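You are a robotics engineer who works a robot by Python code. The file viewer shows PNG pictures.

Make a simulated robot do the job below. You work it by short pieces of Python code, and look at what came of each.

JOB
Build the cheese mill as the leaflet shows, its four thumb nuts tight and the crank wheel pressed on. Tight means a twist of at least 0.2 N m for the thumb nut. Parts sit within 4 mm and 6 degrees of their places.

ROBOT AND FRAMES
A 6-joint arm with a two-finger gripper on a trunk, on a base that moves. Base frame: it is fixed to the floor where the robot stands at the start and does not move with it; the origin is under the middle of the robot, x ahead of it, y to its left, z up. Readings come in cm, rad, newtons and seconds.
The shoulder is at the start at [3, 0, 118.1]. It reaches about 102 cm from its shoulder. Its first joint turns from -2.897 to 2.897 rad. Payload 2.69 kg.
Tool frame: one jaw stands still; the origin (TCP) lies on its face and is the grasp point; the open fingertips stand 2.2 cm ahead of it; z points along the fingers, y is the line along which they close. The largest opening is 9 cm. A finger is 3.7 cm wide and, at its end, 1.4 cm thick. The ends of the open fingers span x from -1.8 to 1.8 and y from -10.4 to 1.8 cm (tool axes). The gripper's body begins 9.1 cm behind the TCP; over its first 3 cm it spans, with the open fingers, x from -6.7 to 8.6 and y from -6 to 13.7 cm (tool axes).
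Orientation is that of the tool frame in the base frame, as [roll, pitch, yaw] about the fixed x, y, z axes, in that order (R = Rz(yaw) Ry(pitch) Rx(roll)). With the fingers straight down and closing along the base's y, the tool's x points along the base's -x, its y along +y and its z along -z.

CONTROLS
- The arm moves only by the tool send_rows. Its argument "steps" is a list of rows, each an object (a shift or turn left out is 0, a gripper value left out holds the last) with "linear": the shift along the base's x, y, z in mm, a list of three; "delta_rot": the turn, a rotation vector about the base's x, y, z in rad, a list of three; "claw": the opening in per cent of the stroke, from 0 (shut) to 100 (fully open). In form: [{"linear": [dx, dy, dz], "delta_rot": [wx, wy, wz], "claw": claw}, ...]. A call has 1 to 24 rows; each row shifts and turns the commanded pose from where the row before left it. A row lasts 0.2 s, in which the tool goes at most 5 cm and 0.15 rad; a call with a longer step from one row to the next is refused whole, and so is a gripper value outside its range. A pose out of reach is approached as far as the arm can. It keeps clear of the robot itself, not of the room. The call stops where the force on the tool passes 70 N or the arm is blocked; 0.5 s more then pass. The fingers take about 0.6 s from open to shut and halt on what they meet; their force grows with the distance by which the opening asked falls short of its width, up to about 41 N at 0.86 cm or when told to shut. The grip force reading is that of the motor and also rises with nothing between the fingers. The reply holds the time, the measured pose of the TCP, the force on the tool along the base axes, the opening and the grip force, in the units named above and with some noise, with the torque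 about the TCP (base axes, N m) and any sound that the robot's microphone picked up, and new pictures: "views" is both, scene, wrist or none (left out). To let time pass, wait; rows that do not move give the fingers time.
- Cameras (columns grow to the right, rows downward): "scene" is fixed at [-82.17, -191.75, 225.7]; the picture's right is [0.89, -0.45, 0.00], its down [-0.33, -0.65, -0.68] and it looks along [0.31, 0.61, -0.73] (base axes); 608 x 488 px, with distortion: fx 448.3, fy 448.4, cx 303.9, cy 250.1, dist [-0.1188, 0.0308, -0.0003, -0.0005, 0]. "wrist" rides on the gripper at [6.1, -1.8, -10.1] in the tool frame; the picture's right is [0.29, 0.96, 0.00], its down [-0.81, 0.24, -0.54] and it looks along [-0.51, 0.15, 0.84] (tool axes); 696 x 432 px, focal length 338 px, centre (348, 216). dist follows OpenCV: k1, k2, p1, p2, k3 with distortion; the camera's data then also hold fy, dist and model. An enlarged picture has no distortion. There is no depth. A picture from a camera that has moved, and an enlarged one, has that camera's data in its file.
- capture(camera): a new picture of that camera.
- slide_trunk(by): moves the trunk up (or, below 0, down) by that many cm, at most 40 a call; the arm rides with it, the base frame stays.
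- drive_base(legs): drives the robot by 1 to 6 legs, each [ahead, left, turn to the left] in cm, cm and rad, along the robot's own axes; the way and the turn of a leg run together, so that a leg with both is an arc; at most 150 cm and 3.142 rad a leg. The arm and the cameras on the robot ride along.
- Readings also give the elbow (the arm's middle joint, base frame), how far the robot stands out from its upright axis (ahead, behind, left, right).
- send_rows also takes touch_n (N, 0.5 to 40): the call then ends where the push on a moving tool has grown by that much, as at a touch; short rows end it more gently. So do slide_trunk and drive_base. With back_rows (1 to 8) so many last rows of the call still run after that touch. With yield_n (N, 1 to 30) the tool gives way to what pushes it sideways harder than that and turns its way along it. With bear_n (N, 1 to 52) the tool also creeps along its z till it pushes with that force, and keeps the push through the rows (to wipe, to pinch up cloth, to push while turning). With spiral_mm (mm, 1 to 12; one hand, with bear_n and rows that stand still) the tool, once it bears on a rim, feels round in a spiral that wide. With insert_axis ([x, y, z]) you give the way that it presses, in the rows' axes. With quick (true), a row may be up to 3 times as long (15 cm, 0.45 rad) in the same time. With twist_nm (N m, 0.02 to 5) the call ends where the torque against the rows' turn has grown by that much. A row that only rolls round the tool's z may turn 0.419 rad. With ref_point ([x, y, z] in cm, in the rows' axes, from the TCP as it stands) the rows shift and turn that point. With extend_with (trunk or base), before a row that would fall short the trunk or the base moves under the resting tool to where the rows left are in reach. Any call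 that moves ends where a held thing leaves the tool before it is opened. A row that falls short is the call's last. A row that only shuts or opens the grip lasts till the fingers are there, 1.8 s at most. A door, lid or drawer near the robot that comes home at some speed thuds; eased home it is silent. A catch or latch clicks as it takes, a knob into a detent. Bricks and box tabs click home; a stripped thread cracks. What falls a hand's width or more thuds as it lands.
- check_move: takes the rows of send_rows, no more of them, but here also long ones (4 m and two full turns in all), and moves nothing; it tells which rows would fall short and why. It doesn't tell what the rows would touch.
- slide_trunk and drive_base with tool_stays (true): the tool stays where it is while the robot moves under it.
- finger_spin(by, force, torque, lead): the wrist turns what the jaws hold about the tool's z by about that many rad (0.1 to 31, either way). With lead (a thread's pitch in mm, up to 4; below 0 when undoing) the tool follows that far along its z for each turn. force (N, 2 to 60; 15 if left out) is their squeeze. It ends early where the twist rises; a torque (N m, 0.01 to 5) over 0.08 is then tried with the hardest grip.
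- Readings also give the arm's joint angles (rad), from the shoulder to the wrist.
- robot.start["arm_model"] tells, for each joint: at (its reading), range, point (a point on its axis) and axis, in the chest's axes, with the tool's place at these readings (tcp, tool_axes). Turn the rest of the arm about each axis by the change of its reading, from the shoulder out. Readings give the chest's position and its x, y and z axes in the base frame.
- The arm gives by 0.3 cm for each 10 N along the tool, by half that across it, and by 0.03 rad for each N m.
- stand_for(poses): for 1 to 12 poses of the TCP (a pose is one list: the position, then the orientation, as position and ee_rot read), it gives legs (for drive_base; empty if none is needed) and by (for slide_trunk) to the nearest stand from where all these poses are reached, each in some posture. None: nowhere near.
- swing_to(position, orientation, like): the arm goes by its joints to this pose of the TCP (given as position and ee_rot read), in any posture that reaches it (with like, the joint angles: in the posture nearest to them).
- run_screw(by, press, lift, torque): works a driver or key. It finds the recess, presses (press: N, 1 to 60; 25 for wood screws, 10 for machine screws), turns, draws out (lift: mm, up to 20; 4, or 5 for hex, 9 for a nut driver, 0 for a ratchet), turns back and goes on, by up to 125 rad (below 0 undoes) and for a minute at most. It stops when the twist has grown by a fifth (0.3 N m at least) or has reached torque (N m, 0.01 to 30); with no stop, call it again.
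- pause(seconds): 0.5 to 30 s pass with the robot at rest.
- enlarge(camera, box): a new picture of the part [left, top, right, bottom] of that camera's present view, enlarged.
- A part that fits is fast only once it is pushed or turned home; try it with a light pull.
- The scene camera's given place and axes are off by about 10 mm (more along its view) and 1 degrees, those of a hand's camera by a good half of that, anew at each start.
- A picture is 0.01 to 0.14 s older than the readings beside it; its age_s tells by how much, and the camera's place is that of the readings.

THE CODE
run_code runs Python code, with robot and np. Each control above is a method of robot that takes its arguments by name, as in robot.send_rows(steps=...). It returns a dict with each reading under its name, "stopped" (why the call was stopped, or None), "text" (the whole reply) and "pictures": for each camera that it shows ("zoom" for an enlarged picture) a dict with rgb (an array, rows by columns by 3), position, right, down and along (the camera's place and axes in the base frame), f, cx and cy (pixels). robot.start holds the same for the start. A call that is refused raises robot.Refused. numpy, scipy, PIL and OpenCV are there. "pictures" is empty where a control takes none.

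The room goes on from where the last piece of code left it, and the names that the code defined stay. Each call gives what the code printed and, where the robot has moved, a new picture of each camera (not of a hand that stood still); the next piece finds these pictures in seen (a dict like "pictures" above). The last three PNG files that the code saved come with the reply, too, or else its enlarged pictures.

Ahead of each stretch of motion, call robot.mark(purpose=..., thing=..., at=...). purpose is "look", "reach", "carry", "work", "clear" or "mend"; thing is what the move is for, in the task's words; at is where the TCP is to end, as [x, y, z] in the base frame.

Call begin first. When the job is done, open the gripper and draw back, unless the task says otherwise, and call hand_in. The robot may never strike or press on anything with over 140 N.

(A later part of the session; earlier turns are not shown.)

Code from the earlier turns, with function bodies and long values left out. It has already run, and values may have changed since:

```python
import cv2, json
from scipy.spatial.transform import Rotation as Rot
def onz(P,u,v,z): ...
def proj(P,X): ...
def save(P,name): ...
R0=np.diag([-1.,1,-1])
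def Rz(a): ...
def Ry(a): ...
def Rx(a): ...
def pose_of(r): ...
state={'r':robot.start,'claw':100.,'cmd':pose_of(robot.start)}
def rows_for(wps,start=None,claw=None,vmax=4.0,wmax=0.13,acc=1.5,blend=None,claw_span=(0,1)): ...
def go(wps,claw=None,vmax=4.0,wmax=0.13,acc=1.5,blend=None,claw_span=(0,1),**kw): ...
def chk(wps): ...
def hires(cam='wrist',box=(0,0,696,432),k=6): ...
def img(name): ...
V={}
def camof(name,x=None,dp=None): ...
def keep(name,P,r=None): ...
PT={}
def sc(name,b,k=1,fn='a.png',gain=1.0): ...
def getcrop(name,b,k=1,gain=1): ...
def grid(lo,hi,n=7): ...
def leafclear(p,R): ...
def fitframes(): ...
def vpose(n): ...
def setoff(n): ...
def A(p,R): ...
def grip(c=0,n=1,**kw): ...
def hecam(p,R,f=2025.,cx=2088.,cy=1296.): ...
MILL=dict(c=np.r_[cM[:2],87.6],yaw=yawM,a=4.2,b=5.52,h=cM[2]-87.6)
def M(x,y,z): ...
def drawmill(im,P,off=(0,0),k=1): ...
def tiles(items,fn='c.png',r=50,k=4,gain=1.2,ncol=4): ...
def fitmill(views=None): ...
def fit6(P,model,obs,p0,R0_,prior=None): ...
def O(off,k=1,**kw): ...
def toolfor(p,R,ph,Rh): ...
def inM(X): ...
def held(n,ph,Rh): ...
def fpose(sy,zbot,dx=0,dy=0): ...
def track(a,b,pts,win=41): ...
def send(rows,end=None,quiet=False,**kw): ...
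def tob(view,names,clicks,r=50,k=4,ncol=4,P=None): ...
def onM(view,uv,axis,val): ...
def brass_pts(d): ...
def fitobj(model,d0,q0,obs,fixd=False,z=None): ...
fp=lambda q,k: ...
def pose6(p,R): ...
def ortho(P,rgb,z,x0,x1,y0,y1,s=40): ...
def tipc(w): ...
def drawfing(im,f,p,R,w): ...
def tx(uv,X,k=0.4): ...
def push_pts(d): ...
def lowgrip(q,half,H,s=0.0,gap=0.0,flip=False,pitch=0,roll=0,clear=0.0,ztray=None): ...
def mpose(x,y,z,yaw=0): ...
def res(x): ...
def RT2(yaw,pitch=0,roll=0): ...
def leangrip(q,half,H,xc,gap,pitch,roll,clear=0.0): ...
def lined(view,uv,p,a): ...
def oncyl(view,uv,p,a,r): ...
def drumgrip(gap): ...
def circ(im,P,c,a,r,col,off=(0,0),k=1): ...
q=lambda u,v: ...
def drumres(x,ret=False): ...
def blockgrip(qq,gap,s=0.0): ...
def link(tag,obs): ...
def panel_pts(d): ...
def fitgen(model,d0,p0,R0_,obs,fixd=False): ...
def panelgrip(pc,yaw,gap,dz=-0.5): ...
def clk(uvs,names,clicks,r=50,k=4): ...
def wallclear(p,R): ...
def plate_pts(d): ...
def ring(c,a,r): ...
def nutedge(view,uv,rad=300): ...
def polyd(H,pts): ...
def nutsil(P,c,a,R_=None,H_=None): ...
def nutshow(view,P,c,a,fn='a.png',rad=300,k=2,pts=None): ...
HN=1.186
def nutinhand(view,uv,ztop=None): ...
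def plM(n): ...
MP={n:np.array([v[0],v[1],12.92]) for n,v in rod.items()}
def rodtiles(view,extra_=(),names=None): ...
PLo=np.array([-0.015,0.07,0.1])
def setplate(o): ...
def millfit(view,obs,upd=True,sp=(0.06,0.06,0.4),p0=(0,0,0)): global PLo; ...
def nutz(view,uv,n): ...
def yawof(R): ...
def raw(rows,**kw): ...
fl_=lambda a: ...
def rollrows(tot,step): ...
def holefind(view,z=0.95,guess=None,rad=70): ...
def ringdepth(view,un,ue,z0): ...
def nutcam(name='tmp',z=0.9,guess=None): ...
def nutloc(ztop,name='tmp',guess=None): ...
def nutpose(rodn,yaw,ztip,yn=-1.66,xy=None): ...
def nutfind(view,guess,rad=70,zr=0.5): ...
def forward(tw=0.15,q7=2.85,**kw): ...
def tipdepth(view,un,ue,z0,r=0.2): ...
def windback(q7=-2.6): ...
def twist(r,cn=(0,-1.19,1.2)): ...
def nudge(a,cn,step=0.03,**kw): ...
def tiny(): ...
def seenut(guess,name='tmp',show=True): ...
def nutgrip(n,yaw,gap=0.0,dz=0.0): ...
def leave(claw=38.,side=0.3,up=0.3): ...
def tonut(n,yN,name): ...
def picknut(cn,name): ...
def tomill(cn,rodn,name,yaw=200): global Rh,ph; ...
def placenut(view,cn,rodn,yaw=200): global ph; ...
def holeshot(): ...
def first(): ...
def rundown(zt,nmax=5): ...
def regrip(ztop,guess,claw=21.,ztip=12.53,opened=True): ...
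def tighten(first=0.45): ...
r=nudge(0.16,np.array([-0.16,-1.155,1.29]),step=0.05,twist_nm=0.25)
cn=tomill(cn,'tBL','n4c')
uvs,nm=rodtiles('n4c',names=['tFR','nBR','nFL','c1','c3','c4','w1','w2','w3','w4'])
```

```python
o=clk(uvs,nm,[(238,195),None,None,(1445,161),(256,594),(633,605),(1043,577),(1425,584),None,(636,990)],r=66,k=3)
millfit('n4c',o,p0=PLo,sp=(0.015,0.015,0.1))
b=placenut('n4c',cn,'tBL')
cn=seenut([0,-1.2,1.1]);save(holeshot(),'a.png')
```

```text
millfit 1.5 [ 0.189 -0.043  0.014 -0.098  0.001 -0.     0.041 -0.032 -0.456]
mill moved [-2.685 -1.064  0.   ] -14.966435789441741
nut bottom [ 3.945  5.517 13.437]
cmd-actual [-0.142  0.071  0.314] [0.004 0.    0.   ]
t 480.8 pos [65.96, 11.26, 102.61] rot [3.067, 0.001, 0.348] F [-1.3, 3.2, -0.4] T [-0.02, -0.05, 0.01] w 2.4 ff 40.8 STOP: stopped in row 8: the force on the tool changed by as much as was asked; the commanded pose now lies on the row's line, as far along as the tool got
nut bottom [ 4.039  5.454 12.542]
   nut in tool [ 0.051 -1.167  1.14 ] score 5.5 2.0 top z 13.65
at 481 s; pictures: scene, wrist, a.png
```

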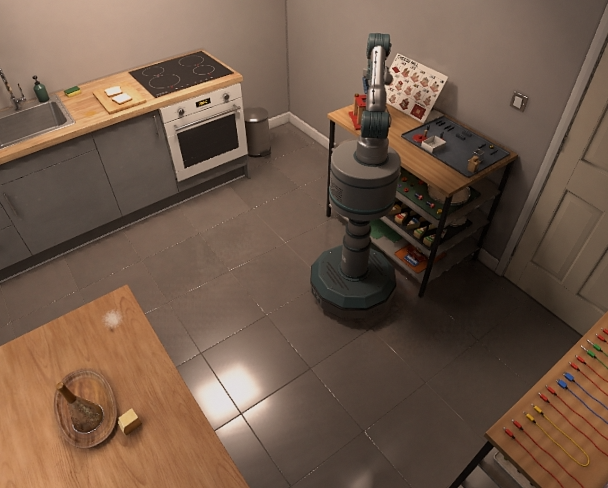

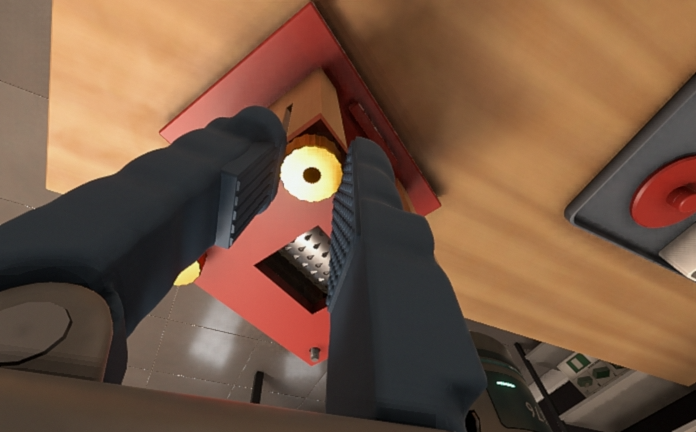

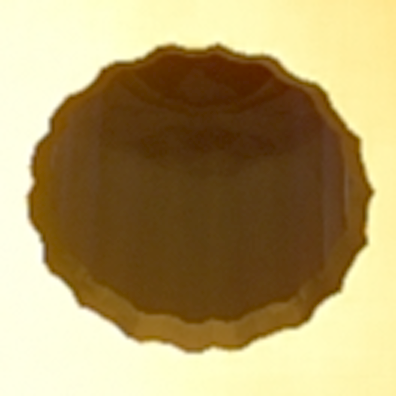

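```python
robot.mark(purpose='work',thing='thumb nut',at=fl_(M(4.2,5.5,14.5)))
r,sh=first();save(np.hstack(sh),'a.png')
```

```text
nut in tool [ 0.051 -1.167  1.14 ] score 5.4 2.0 top z 13.65
t 486.0 pos [65.75, 13.36, 102.64] rot [3.066, -0.001, 3.082] F [3.7, 0.2, 2.0] T [0.0, -0.03, 0.06] w 2.4 ff 40.8 STOP: None
   q7 1.023 {}
   nut in tool [ 0.049 -1.166  1.12 ] score 3.2 1.8 top z 13.67
t 488.9 pos [66.74, 12.01, 102.59] rot [3.068, -0.001, 1.399] F [1.7, -2.5, 0.6] T [0.05, -0.03, 0.04] w 2.4 ff 40.3 STOP: None
   q7 2.793 {}
   nut in tool [ 0.068 -1.162  1.1  ] score 3.6 1.8 top z 13.65
at 489 s; pictures: scene, wrist, a.png
```

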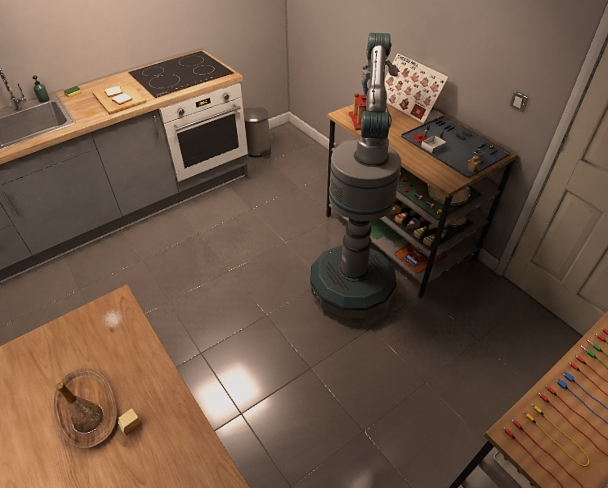

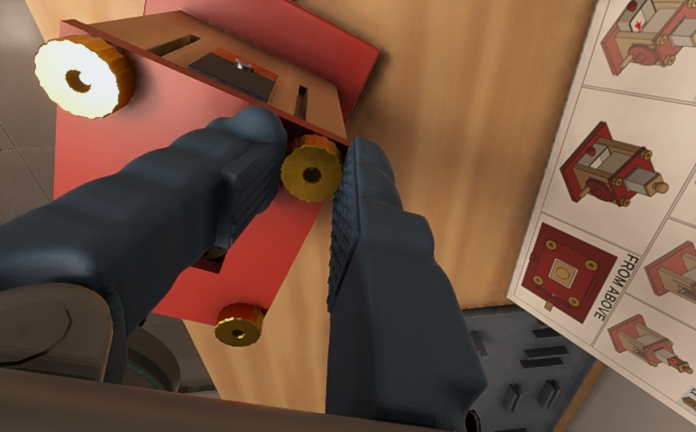

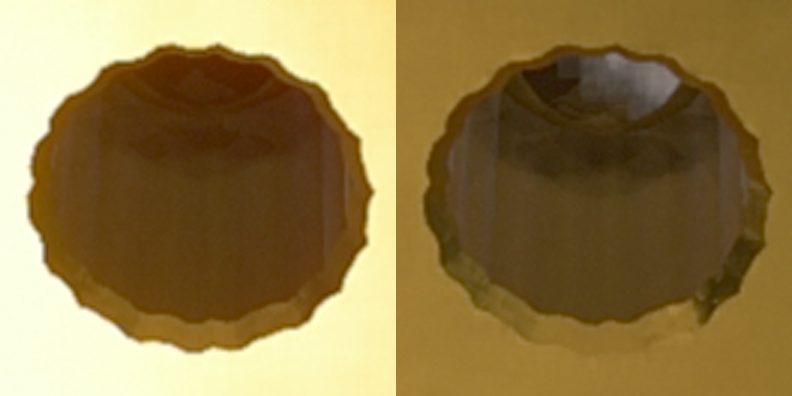

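```python
def rundown2(zt):
    q=[]
    r=rundown(zt);cn=seenut([0,-1.2,1.1]);print(r['joint angles'][-1]);save(holeshot(),'a.png');return r
r=rundown2(13.70)
```

```text
stroke 0 top est 13.61 F [[0.8, 0.8, 0.2], [0.6, 0.2, 2.1], [0.3, 3.0, -0.4], [0.8, -1.9, 0.4]] twist -0.04 q7 2.854 None
stroke 1 top est 13.53 F [[-0.7, 0.2, 0.8], [2.8, 0.4, 1.3], [2.0, 1.3, 1.0], [2.0, -4.7, -0.3]] twist -0.00 q7 2.852 None
stroke 2 top est 13.44 F [[0.9, 0.0, 0.4], [-2.1, -0.9, 0.1], [1.5, 2.0, 1.0], [1.7, -3.9, 0.3]] twist -0.01 q7 2.85 None
   nut in tool [-0.174 -1.165  1.28 ] score 3.1 1.8 top z 13.41
stroke 3 top est 13.37 F [[-0.2, -0.4, -0.1], [-1.4, 2.3, -0.5], [-1.5, 1.7, 0.1], [-0.5, -1.7, 1.5]] twist -0.11 q7 1.482 stopped in row 6: the torque grew by the amount asked; the commanded pose is now the measured one
   nut in tool [-0.166 -1.163  1.26 ] score 3.1 1.7 top z 13.43
1.482
at 556 s; pictures: scene, wrist, a.png
```

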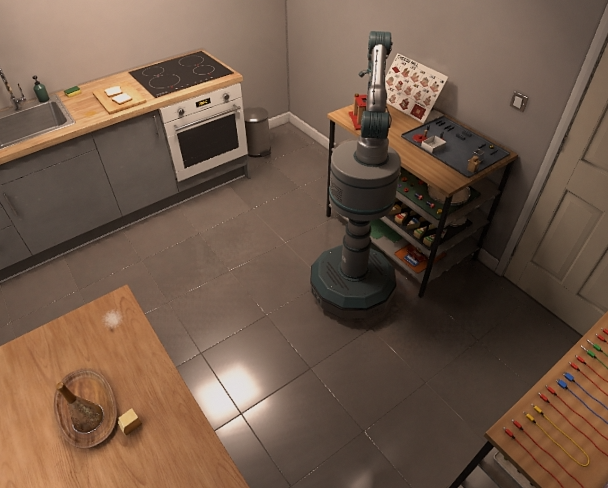

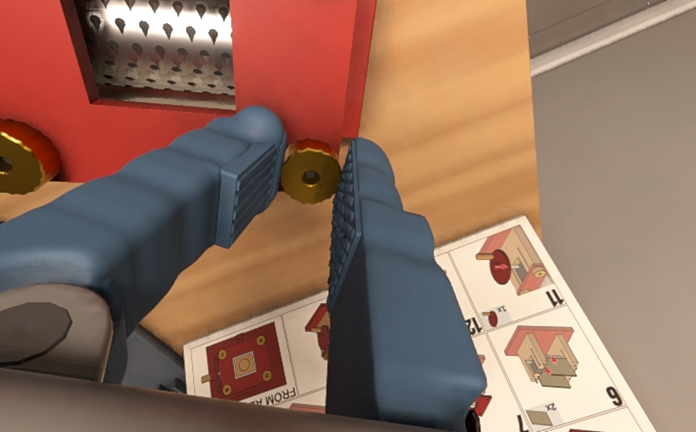

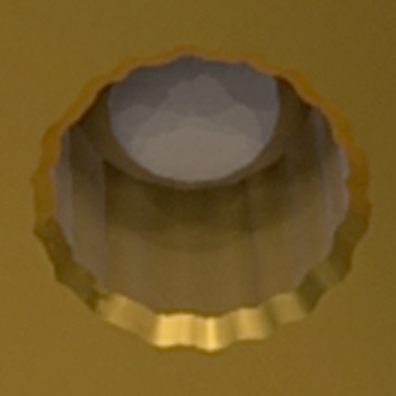

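```python
r=tighten(0.62)
ims=[]
for vn in ('n4a','tp1'):
    im,f=ortho(camof(vn),img(vn),87.5,103,116,-56,-42,s=50)
    for n,yw in (('n2',20),): drawfing(im,f,*nutgrip(PT[n],yw,0.15),3.0)
    ims.append(im)
save(np.hstack(ims),'b.png');sc('n4a',(900,950,2100,2250),0.9,'c.png',1.6)
```

```text
t 556.8 pos [66.1, 13.22, 102.57] rot [3.022, -0.01, 2.646] F [-2.2, -2.2, 2.3] T [0.05, -0.04, -0.12] w 2.37 ff 40.2 STOP: None
   q7 1.473 {'mean force': [-1.72, -2.09, 1.54]}
   nut in tool [-0.183 -1.15   1.29 ] score 3.0 1.6 top z 13.36
t 561.4 pos [66.59, 12.81, 102.58] rot [3.019, -0.006, 2.037] F [-0.6, -2.1, 1.7] T [0.03, -0.02, 0.28] w 2.37 ff 39.5 STOP: None
   q7 2.161 {}
   twist about rod 0.267
t 562.8 pos [66.64, 12.72, 102.55] rot [3.021, -0.007, 1.83] F [-0.8, -2.1, 1.8] T [0.02, 0.06, 0.37] w 2.37 ff 40.4 STOP: None
   q7 2.389 {}
   twist about rod 0.354
   nut in tool [-0.135 -1.147  1.29 ] score 3.0 1.8 top z 13.33
at 563 s; pictures: scene, wrist, a.png, b.png, c.png
```

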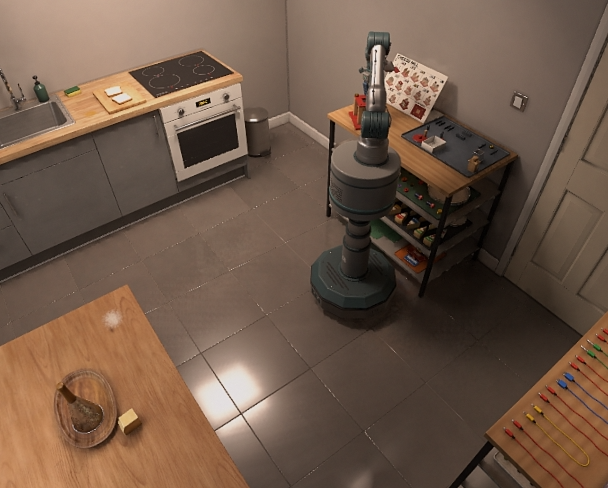

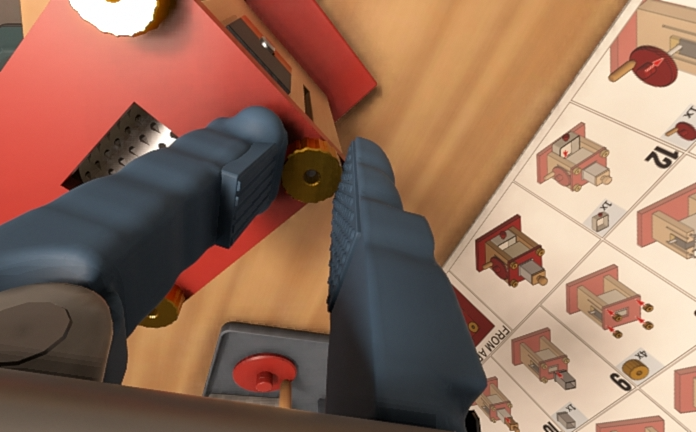

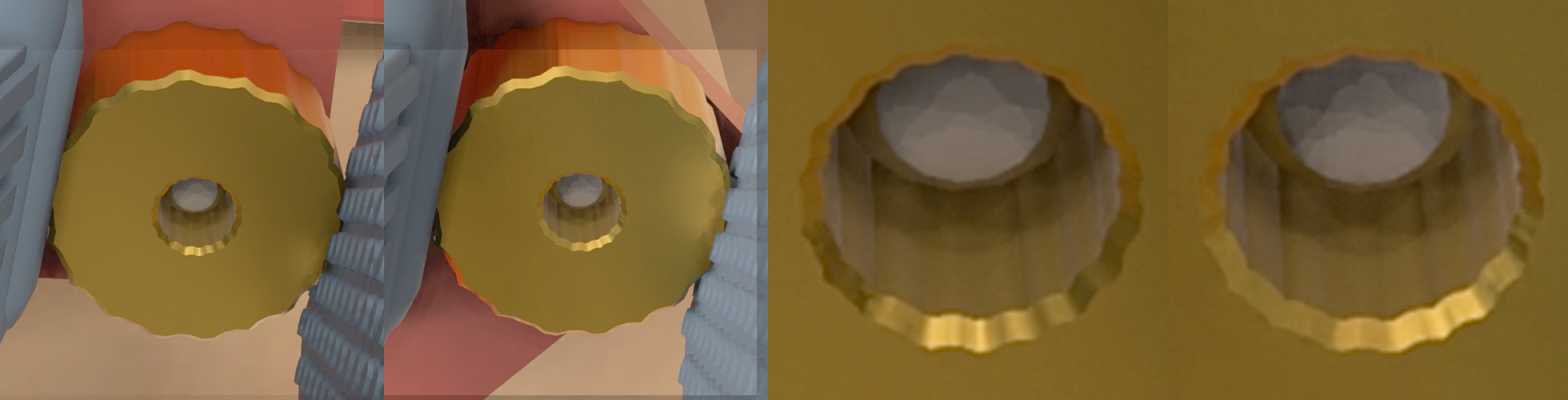

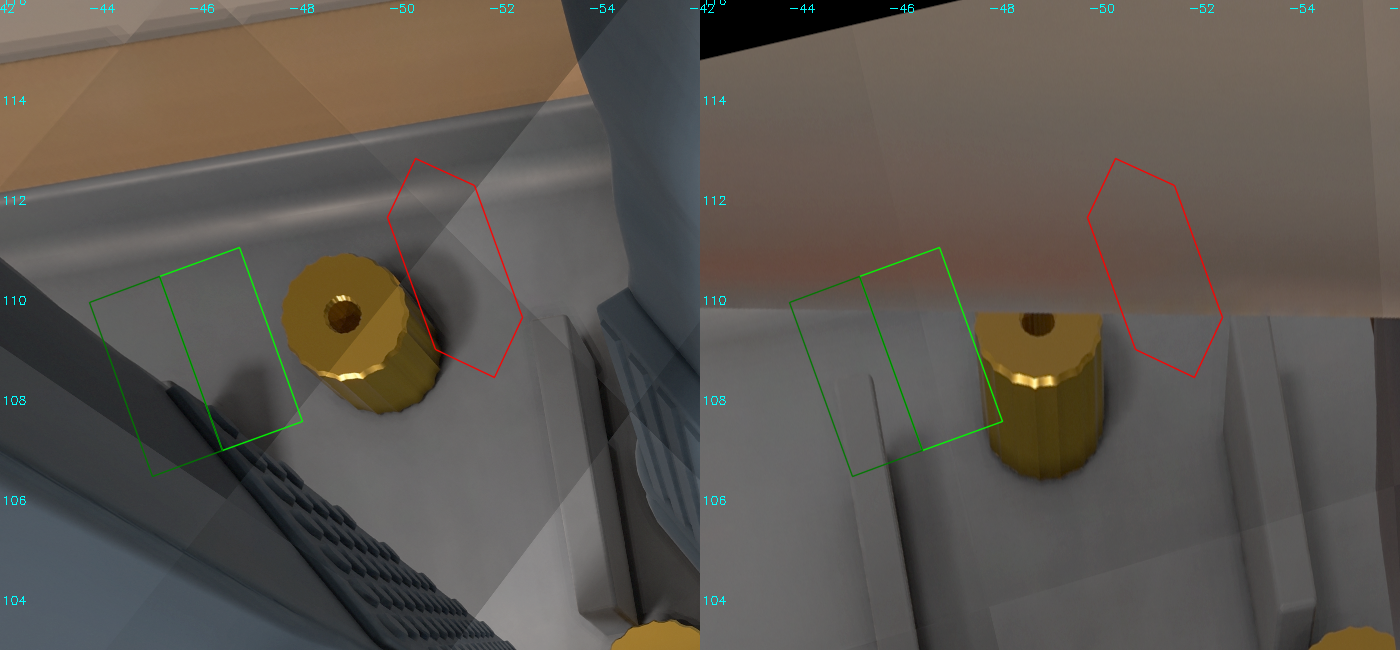

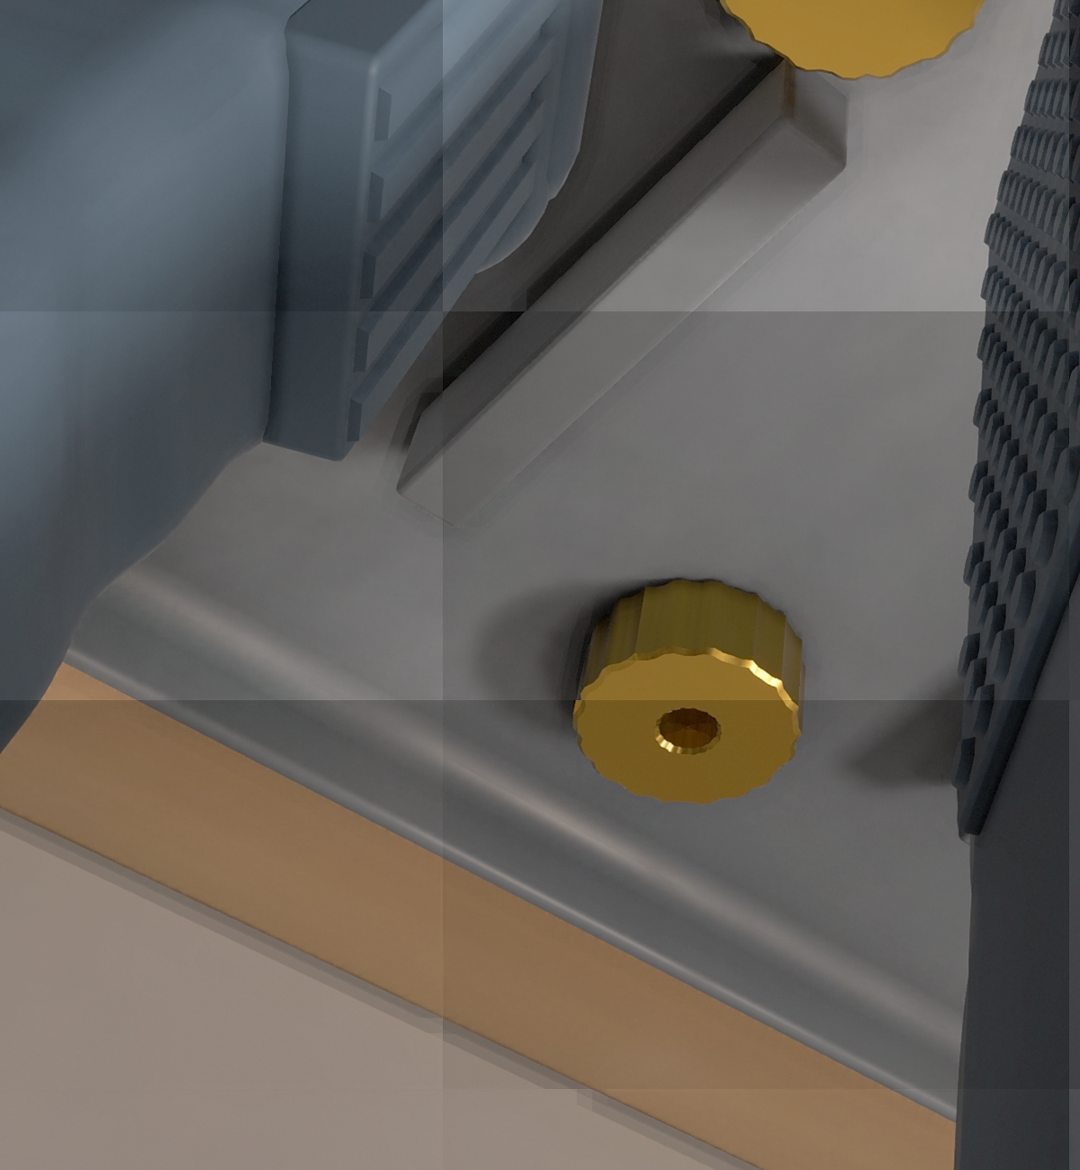

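```python
c2,uh,s1,s2=nutfind('n4a',V['n4a']['pose'][1].T@(PT['n2']-V['n4a']['pose'][0]));X=onz(camof('n4a'),*uh,87.36);print(X,PT['n2'],s1,s2)
n2=np.array([109.75,-48.78,87.42])
def nutgrip2(n,yaw,pitch,roll,gap=0.0):
    R=Rz(yaw)@Ry(-pitch)@Rx(roll)@R0;p=np.r_[n[:2],0]-R@[0,-(1.25+gap),1.35];p[2]=86.25-min((R@[x,0,2.35])[2] for x in (-1.85,1.85));return p,R
for pit in (5,7,9):
    g=nutgrip2(n2,22,pit,6,0.15);w=g[0]-g[1][:,2]*23.8;print(pit,g[0],np.linalg.norm(w-[30.05,-42.8,118.1]),wallclear(*g));chk([(g[0]+[0,0,5],g[1]),g])
tiny()
```

```text
[109.822 -48.741  87.36 ] [109.802 -48.74   87.413] 3.834138996132462 1.5093933781100688
5 [109.161 -47.669  88.739] 78.7458789534113 3.6099588305542047
would fall short: row 1, 2 (row 1: the arm is stretched; short by 0.4 cm and 0.0 rad; no clear posture reaches the last pose from here; it does with the base 10.0 cm ahead and 0.0 to the left; it does with the tool turned by [0.192, -0.489, -0.052] rad about the base axes; with extend_with the robot looks for a place from which the rows are in reach)
7 [109.113 -47.688  88.795] 77.97884480270044 3.9592853139718374
every row is in reach
9 [109.065 -47.707  88.848] 77.21976417714329 4.311899124031641
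every row is in reach
at 563 s; pictures: scene, wrist, a.png
```

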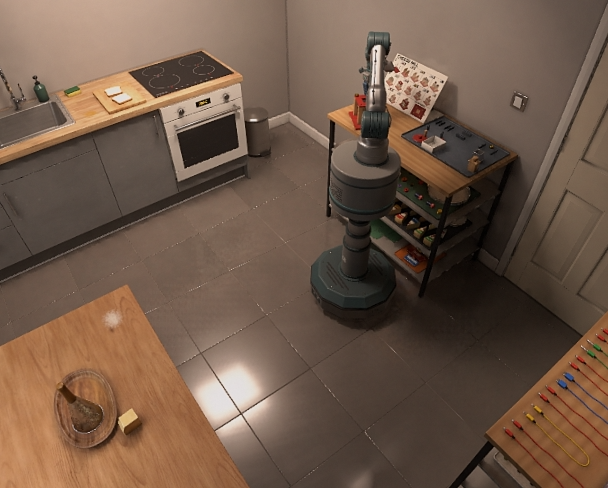

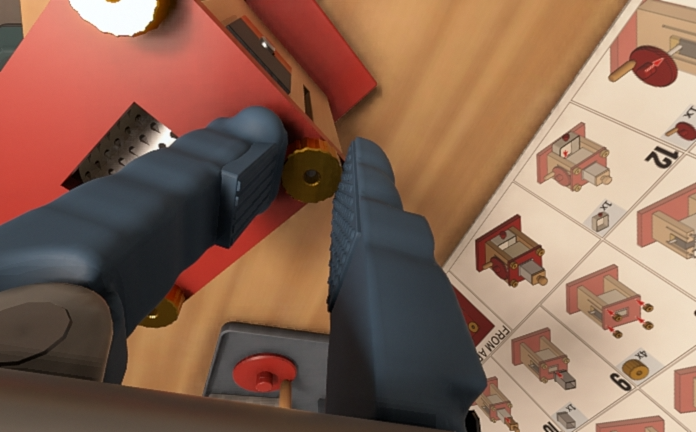

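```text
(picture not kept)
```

```python
n2=np.array([109.81,-48.74,87.42])
robot.mark(purpose='clear',thing='thumb nut',at=fl_(pose_of(state['r'])[0]+[0,0,4]))
leave()
g=nutgrip2(n2,22,9,6,0.2);hv=(g[0]+[0,0,3.0],g[1]);c,C=state['cmd']
wps=[(c+[0,0,3.8],C),(np.r_[hv[0][:2]+[-7,8],102.5],hv[1]),(hv[0]+[0,0,4],hv[1]),hv]
robot.mark(purpose='reach',thing='thumb nut',at=fl_(g[0]))
r=go(wps,claw=34,claw_span=(0.4,0.8),blend=2.5)
keep('n2a',hires('wrist'));sc('n2a',(700,300,3100,1900),0.55,'b.png',1.5)
p,R=pose_of(r);cn,uh,s1,s2=nutfind('n2a',R.T@(n2-p));print(cn,p+R@cn,s1,s2)
im,f=ortho(camof('n2a'),img('n2a'),87.5,103,116,-56,-42,s=50);drawfing(im,f,*nutgrip2(p+R@cn,22,9,6,0.12),3.05);save(im,'a.png')
```

```text
t 564.1 pos [66.97, 12.81, 103.02] rot [3.018, -0.007, 1.82] F [0.2, -0.5, -0.2] T [0.01, 0.0, -0.03] w 3.36 ff 0.1 STOP: None
t 570.3 pos [109.26, -47.62, 91.82] rot [3.034, 0.157, -2.761] F [0.4, 0.5, 0.2] T [-0.02, -0.03, 0.0] w 3.13 ff 0.0 STOP: None
[ 0.554 -1.711  4.102] [109.839 -48.746  87.524] 3.8052775794912668 1.717126025277967
at 570 s; pictures: scene, wrist, b.png, a.png
```

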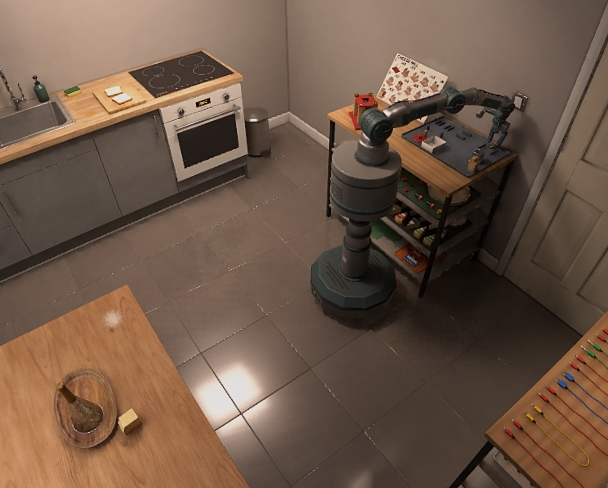

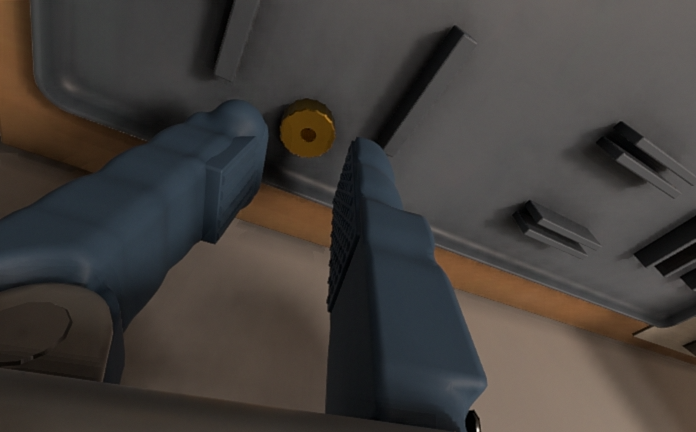

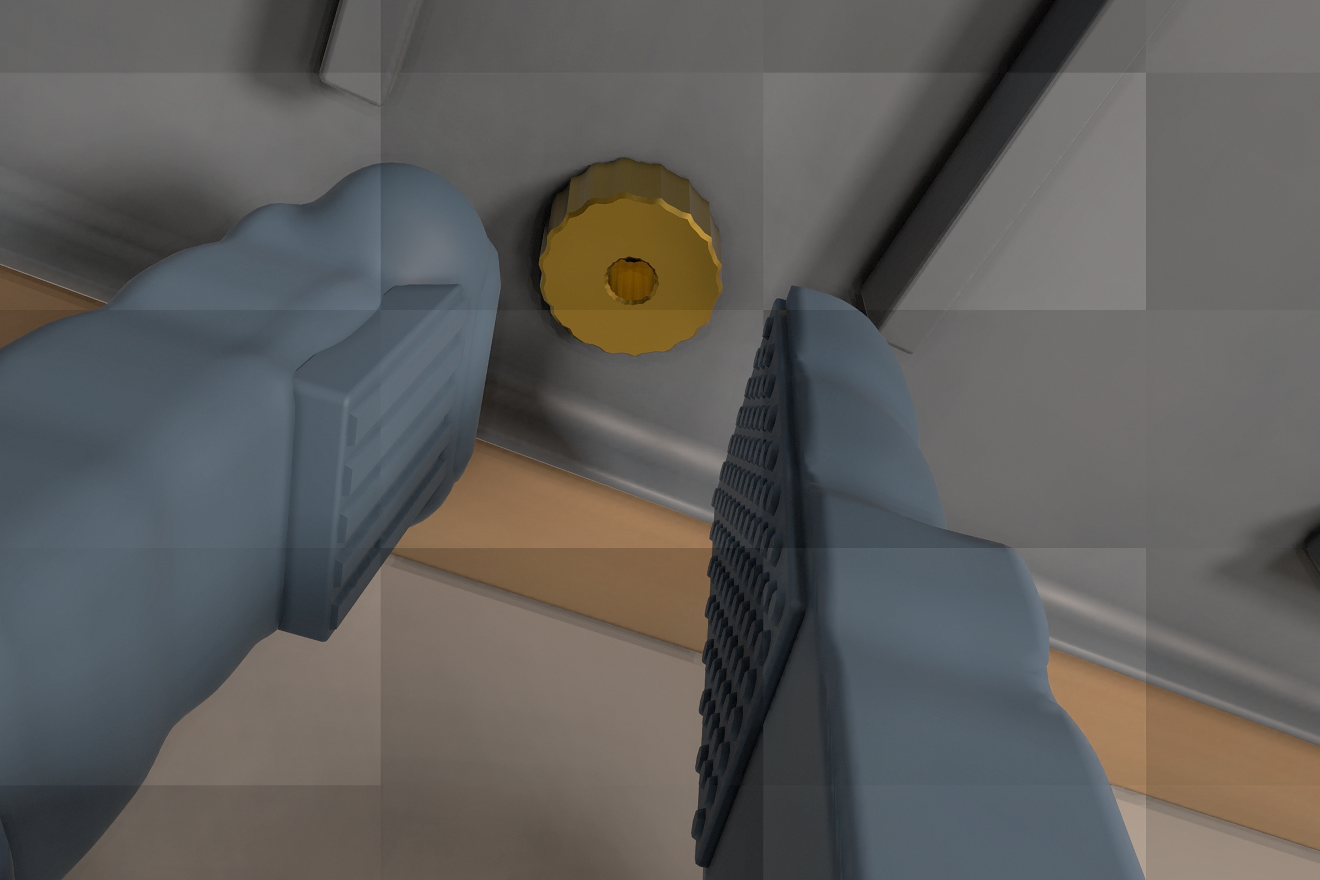

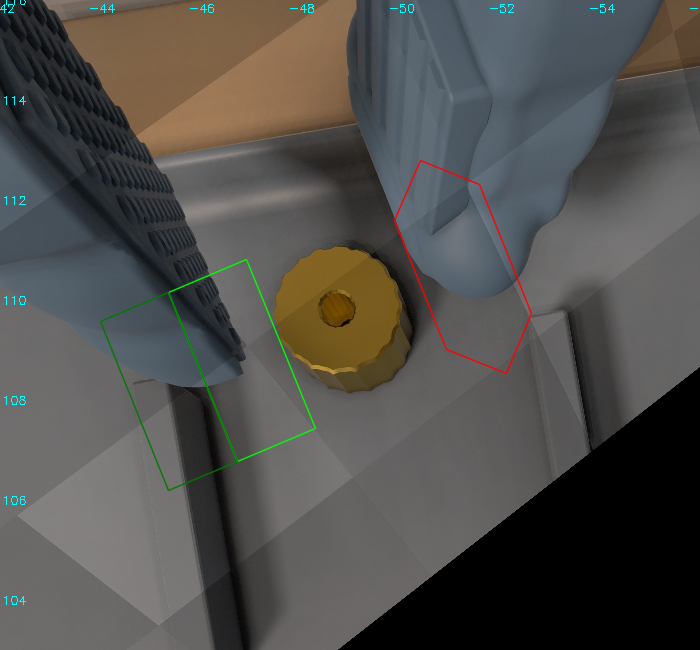

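```python
p,R=pose_of(state['r']);top=p+R@cn;c,C=state['cmd'];state['off']=(c-p,np.eye(3))
q=top-R@[0.1,-1.37,1.35];q[2]=top[2]-1.17-min((R@[x,0,2.35])[2] for x in (-1.85,1.85));print(q)
r=go([A(q+[0,0,1.7],C)],vmax=1.0,acc=0.6)
r=go([A(q+[0,0,-0.5],C)],vmax=0.3,acc=0.2,touch_n=3.0)
assert r['position'][2]<q[2]+0.25,'stopped high'
r=grip(0);assert 2.2<r['grip_width']<2.6
cn=seenut([0,-1.2,1.35],'n2b')
p,R=pose_of(state['r']);c,C=state['cmd'];ph=cn+C.T@[0,0,-HN];Rh=(Ry(-9)@Rx(6)@R0).T
state['off']=(c-p,np.eye(3));yaw=197
h=mpose(*MP['tFR'][:2],13.65,yaw-MILL['yaw'])
wps=[(c+[-0.5,0,8],C),(np.r_[(h[0][:2]+c[:2])/2,106],Rz((yaw+22)/2)@Rh.T),(np.r_[h[0][:2]+[3,-4],107],h[1]),(h[0]+[0,0,2.0],h[1]),h]
chk(wps)
rows,_=rows_for(wps,blend=3.5,acc=1.2,wmax=0.145);p,R=c.copy(),C.copy();cl=[]
for w in rows:
    p=p+np.array(w['linear'])/10;R=Rot.from_rotvec(w['delta_rot']).as_matrix()@R;cl.append((leafclear(p,R),wallclear(p,R)))
print(np.min(cl,0));sc('n2b',(0,200,1100,1100),0.7,'b.png',1.6)
```

```text
[109.263 -47.666  88.951]
t 571.3 pos [109.19, -47.68, 90.5] rot [3.034, 0.158, -2.761] F [0.7, -0.5, 0.1] T [0.01, 0.02, -0.01] w 3.13 ff 0.1 STOP: None
t 573.7 pos [109.25, -47.64, 88.76] rot [3.034, 0.158, -2.761] F [-0.3, -0.1, -0.6] T [0.0, 0.02, -0.05] w 3.13 ff 0.1 STOP: stopped in row 9: the force on the tool changed by as much as was asked; the commanded pose now lies on the row's line, as far along as the tool got
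t 574.3 pos [109.19, -47.81, 88.76] rot [3.034, 0.157, -2.761] F [-0.5, -1.0, 0.5] T [0.0, 0.01, -0.02] w 2.4 ff 40.3 STOP: None
   nut in tool [ 0.044 -1.184  1.21 ] score 3.8 2.2 top z -0.32
every row is in reach
[17.995  4.307]
at 574 s; pictures: scene, wrist, a.png, b.png
```

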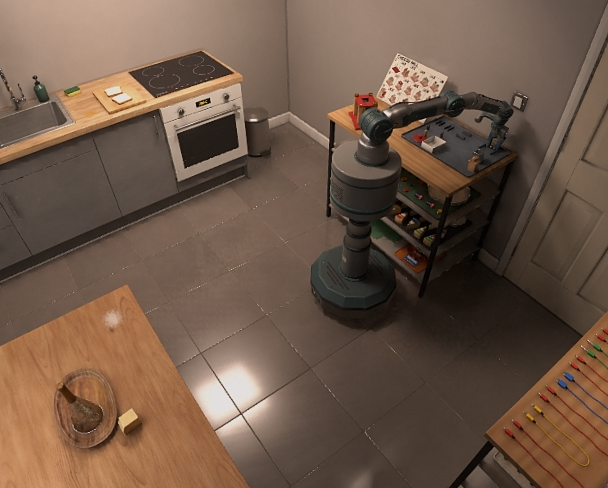

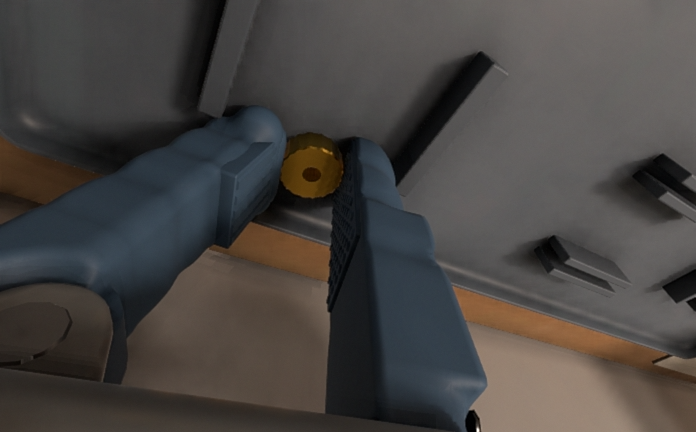

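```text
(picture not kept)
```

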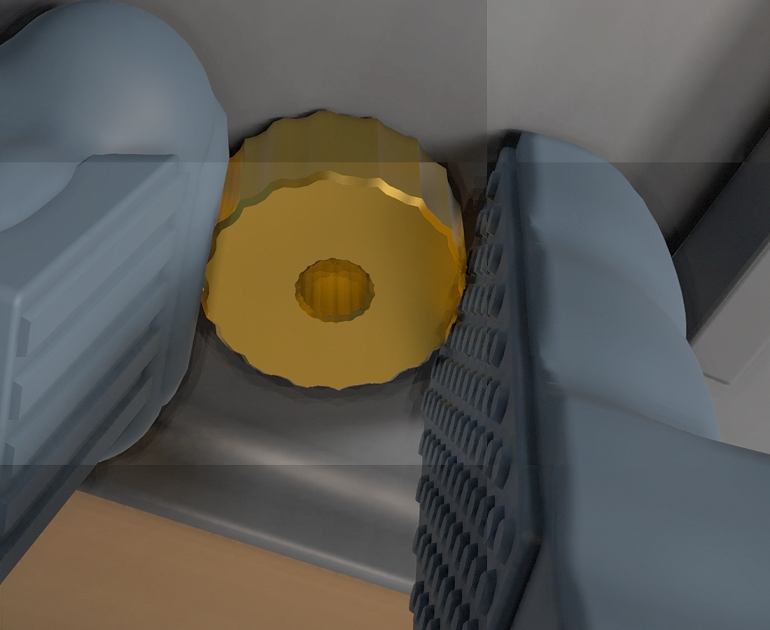

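```python
robot.mark(purpose='carry',thing='thumb nut',at=fl_(h[0]-[0,0,1.0]))
r=go(wps,blend=3.5,acc=1.2,wmax=0.145);print(r['joint angles'])
keep('n2c',hires('wrist'));c2,uh,s1,s2=nutfind('n2c',cn);print(cn,c2,s1,s2)
uvs,nm=rodtiles('n2c',names=['nBR','nFL','nBL','c4','w1','w2','w3','w4'])
uh0=nutfind('n2b',cn)[1]
save(np.hstack([getcrop('n2b',(int(uh0[0])-240,int(uh0[1])-300,int(uh0[0])+240,int(uh0[1])+200),1,1.6),getcrop('n2c',(int(uh0[0])+1392-240,int(uh0[1])+432-300,int(uh0[0])+1392+240,int(uh0[1])+432+200),1,1.2)]),'a.png')
```

```text
t 581.6 pos [54.56, 3.86, 103.84] rot [3.04, 0.158, 0.292] F [0.4, 0.0, -0.5] T [0.01, 0.0, 0.03] w 2.4 ff 41.2 STOP: None
[-1.065, 0.604, 0.0, 1.689, 0.044, 1.031, -2.402]
[ 0.044 -1.184  1.21 ] [ 0.023 -1.177  1.27 ] 5.612093146900901 1.7814567631171407
['nBR', 'c4', 'w4']
at 582 s; pictures: scene, wrist, c.png, a.png
```

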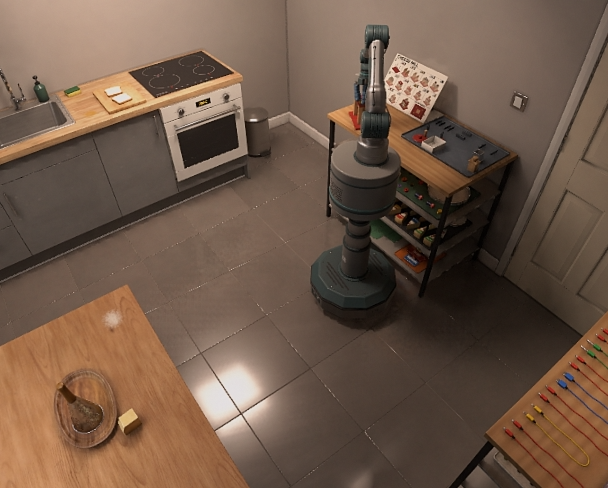

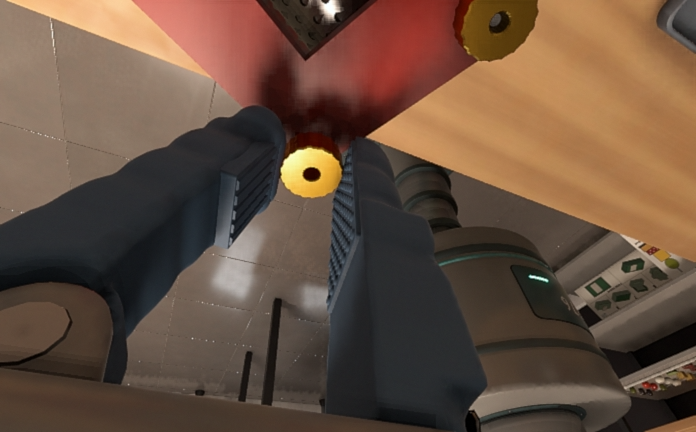

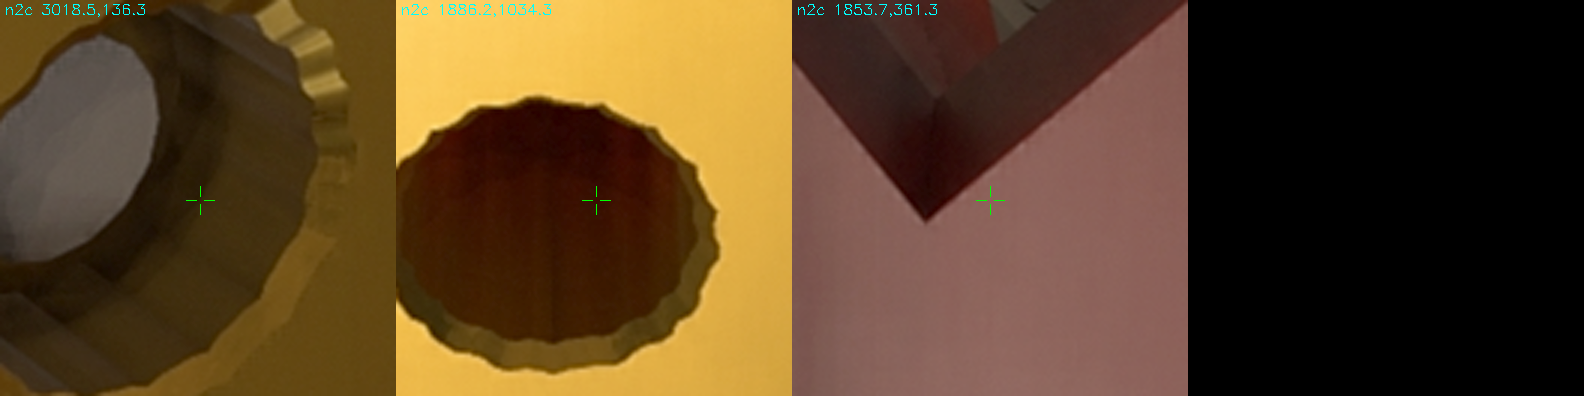

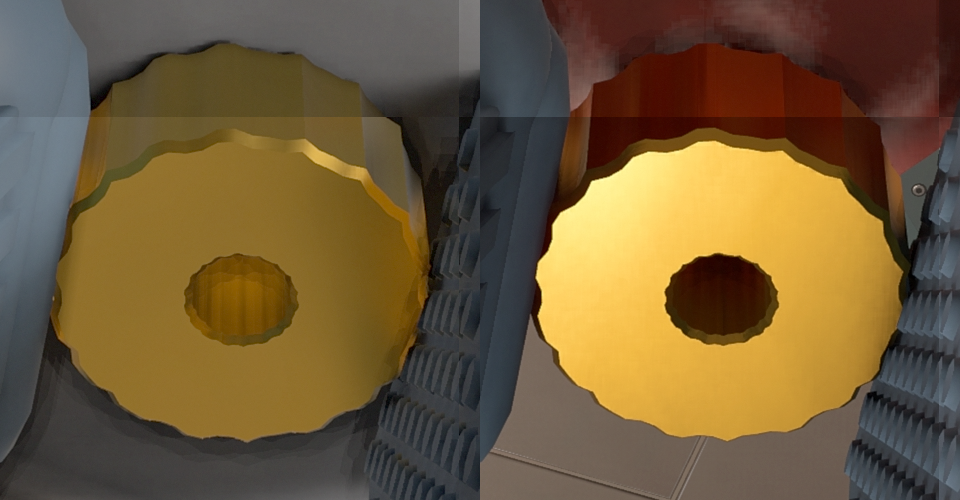

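```python
o=clk(uvs,nm,[(73,149),None,(925,222)],r=66,k=3);o['tBR']=o.pop('nBR')
millfit('n2c',o,p0=PLo,sp=(0.015,0.015,0.1))
# check against the plate's two edges
P=camof('n2c');its=[]
for X in (M(*(MP['c4']*0.7+MP['c2']*0.3)),M(*(MP['c4']*0.5+MP['c2']*0.5)),M(*(MP['c4']*0.6+MP['c3']*0.4)),M(*(MP['c4']*0.4+MP['c3']*0.6))): its.append(('n2c',proj(P,X)[0]))
tiles(its,'b.png',r=40,k=3)
cn=(cn+c2)/2
def placenut2(view,cn,rodn):
    global ph
    p,R=vpose(view);ph=cn+R.T@[0,0,-HN];b=p+R@ph;print('nut bottom',inM(b));c,C=state['cmd'];state['off']=(c-p,np.eye(3))
    x,y=MP[rodn][:2]
    r=go([(c+M(x,y,13.2)-b,C),(c+M(x,y,12.2)-b,C)],vmax=0.2,acc=0.15,blend=0.05,touch_n=3.5)
    p,R=pose_of(r);b=inM(p+R@ph);print('nut bottom',b);return b
p,R=vpose('n2c');print(inM(p+R@cn+[0,0,-HN]))
```

```text
millfit 0.2 [-0.068  0.115  0.06  -0.148 -0.     0.     0.037 -0.03  -0.468]
mill moved [-2.753 -0.949  0.   ] -14.90679606353354
[-4.295 -5.445 13.486]
at 582 s; pictures: b.png
```

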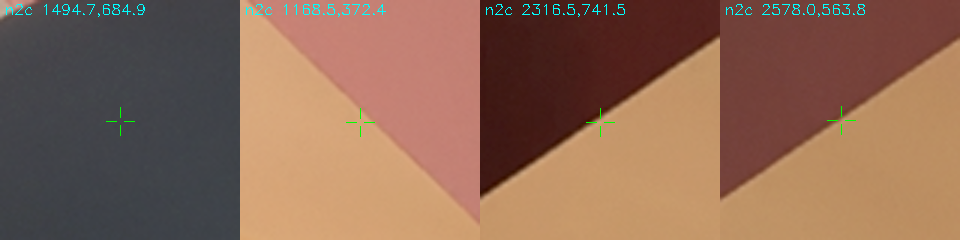

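```python
b=placenut2('n2c',cn,'tFR')
keep('n2d',hires('wrist'));c2,uh,s1,s2=nutfind('n2d',cn);print(c2,s1,s2)
uvs,nm=rodtiles('n2d',[('nut',uh)],names=['tBR','w4'])
```

```text
nut bottom [-4.295 -5.445 13.486]
t 583.6 pos [54.58, 3.82, 102.92] rot [3.046, 0.16, 0.292] F [-0.5, -1.2, 3.0] T [0.2, 0.14, -0.1] w 2.35 ff 41.4 STOP: stopped in row 7: the force on the tool changed by as much as was asked; the commanded pose now lies on the row's line, as far along as the tool got
nut bottom [-4.281 -5.515 12.7  ]
[-0.019 -1.179  1.44 ] 5.77118921497269 2.289888734358143
['tBR', 'w4', 'nut']
at 584 s; pictures: scene, wrist, c.png
```

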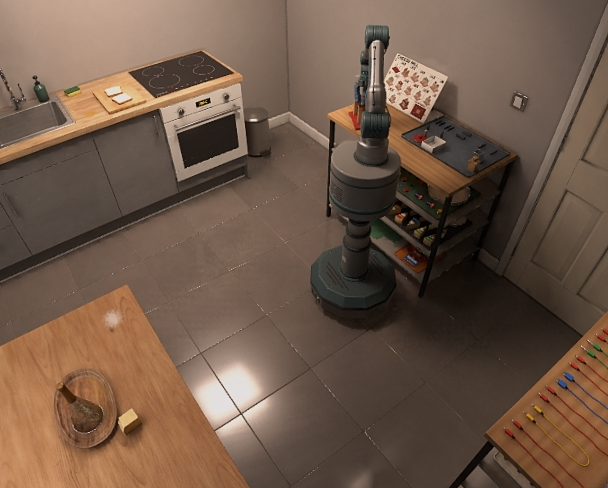

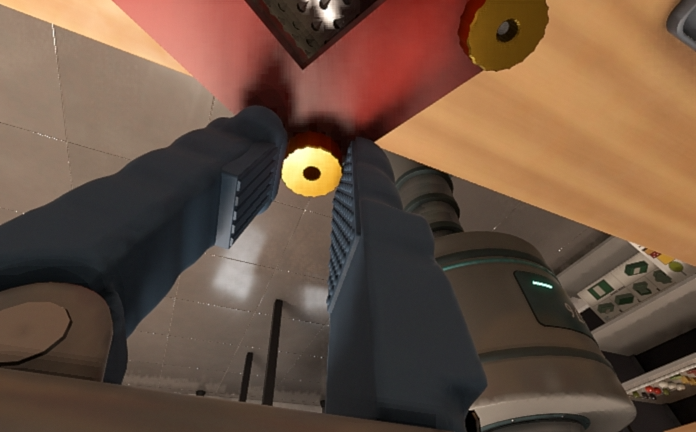

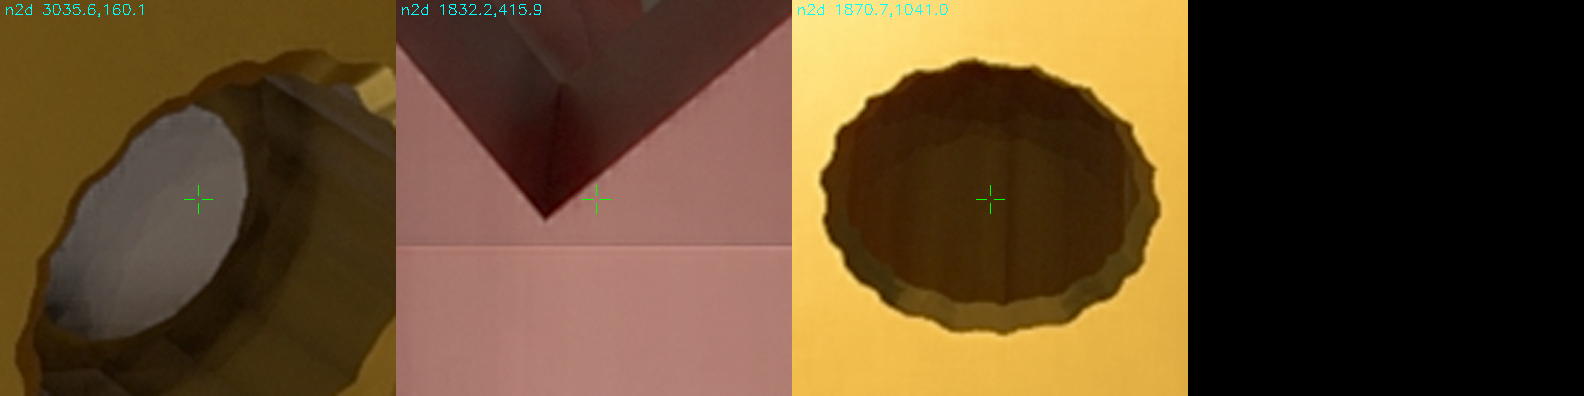

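```python
o=clk(uvs,nm,[(145,219),(545,219),None],r=66,k=3);millfit('n2d',o,p0=PLo,sp=(0.015,0.015,0.1))
p,R=vpose('n2d');tp_=inM(p+R@c2);print('nut top',tp_)
assert np.linalg.norm(tp_[:2]-MP['tFR'][:2])<0.12 and 13.6<tp_[2]<13.9
robot.mark(purpose='work',thing='thumb nut',at=fl_(M(-4.2,-5.5,14.5)))
cn=c2;p,R=pose_of(state['r'])
r=raw([{'delta_rot':[0.,0.,-0.148]} for i in range(24)],ref_point=fl_(R@(cn+[0,0,0.1])),bear_n=3,yield_n=1.5,twist_nm=0.3)
cn=seenut(cn);p,R=pose_of(r);print(np.degrees(R.T@[0,0,-1]),r['joint angles'])
```

```text
millfit 0.1 [-0.082  0.072  0.032 -0.028 -0.     0.     0.035 -0.029 -0.472]
mill moved [-2.834 -0.877  0.   ] -14.874307765723424
nut top [-4.255 -5.528 13.662]
t 584.6 pos [54.65, 3.63, 103.0] rot [3.037, 0.159, 0.121] F [-0.4, -0.7, 0.9] T [-0.02, 0.02, -0.02] w 0.0 ff 28.8 STOP: stopped in row 3: the held thing left the tool; the commanded pose is now the measured one
   q7 -2.262 {'stopped in row 3': 'the held thing left the tool; the commanded pose is now the measured one'}
   nut in tool [-0.262 -0.776  1.94 ] score 2.0 1.1 top z 13.27
Traceback (most recent call last):
  File "code184", line 7, in <module>
    cn=seenut(cn);p,R=pose_of(r);print(np.degrees(R.T@[0,0,-1]),r['joint angles'])
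  File "code158", line 6, in seenut
    assert s2>1.3,'nut not seen'
           ^^^^^^
AssertionError: nut not seen
at 585 s; pictures: scene, wrist, a.png
```

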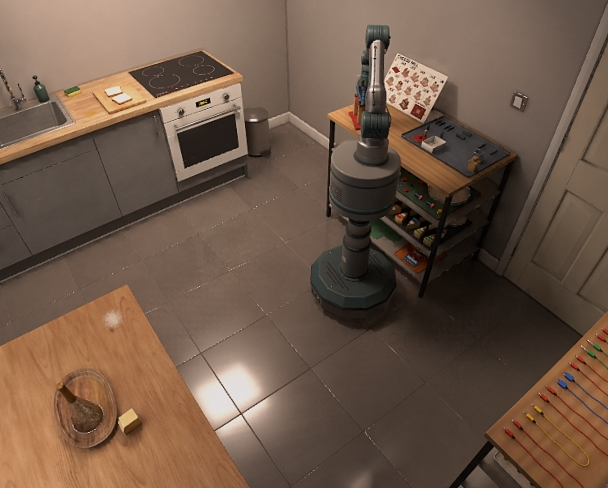

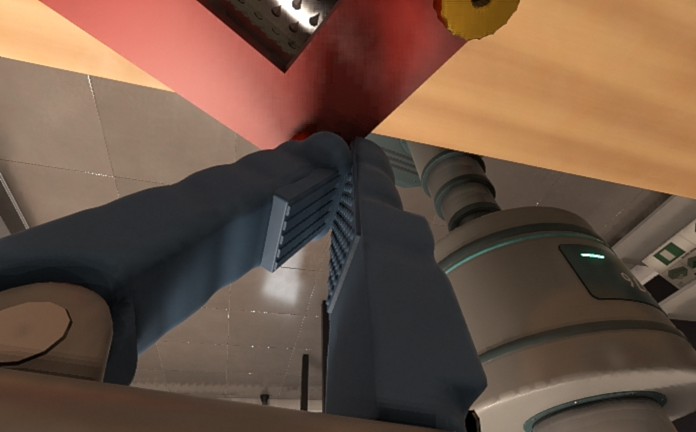

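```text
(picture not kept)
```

```python
keep('n2e',hires('wrist',(232,72,464,288)));sc('n2e',(0,100,1100,900),1.0,'a.png',1.8);print(state['r']['text'])
Z=robot.enlarge(camera='scene',box=[335,85,385,135])['pictures']['zoom'];save(Z,'b.png')
```

```text
time: 584.6
position: [54.65, 3.63, 103.0]
ee_rot: [3.037, 0.159, 0.121]
force: [-0.4, -0.7, 0.9]
ft_torque: [-0.02, 0.02, -0.02]
grip_width: 0.0
finger_force: 28.8
joint angles: [-1.051, 0.609, 0.0, 1.703, 0.075, 1.005, -2.262]
elbow: [43.07, -20.02, 149.01]
joints allow a turn about the tool's z of: [5.236, -0.698]
trunk travel left (down, up): [-25.0, 29.0]
robot x, y, heading: [26.58, -42.99, 0.003]
stands out: [38.0, 27.0, 55.7, 27.0]
chest position: [26.87, -42.74, 118.11]
chest axes: [[1.0, 0.0034, -0.0017], [-0.0034, 1.0, -0.0024], [0.0017, 0.0024, 1.0]]
stopped in row 3: the held thing left the tool; the commanded pose is now the measured one
at 585 s; pictures: a.png, b.png
```

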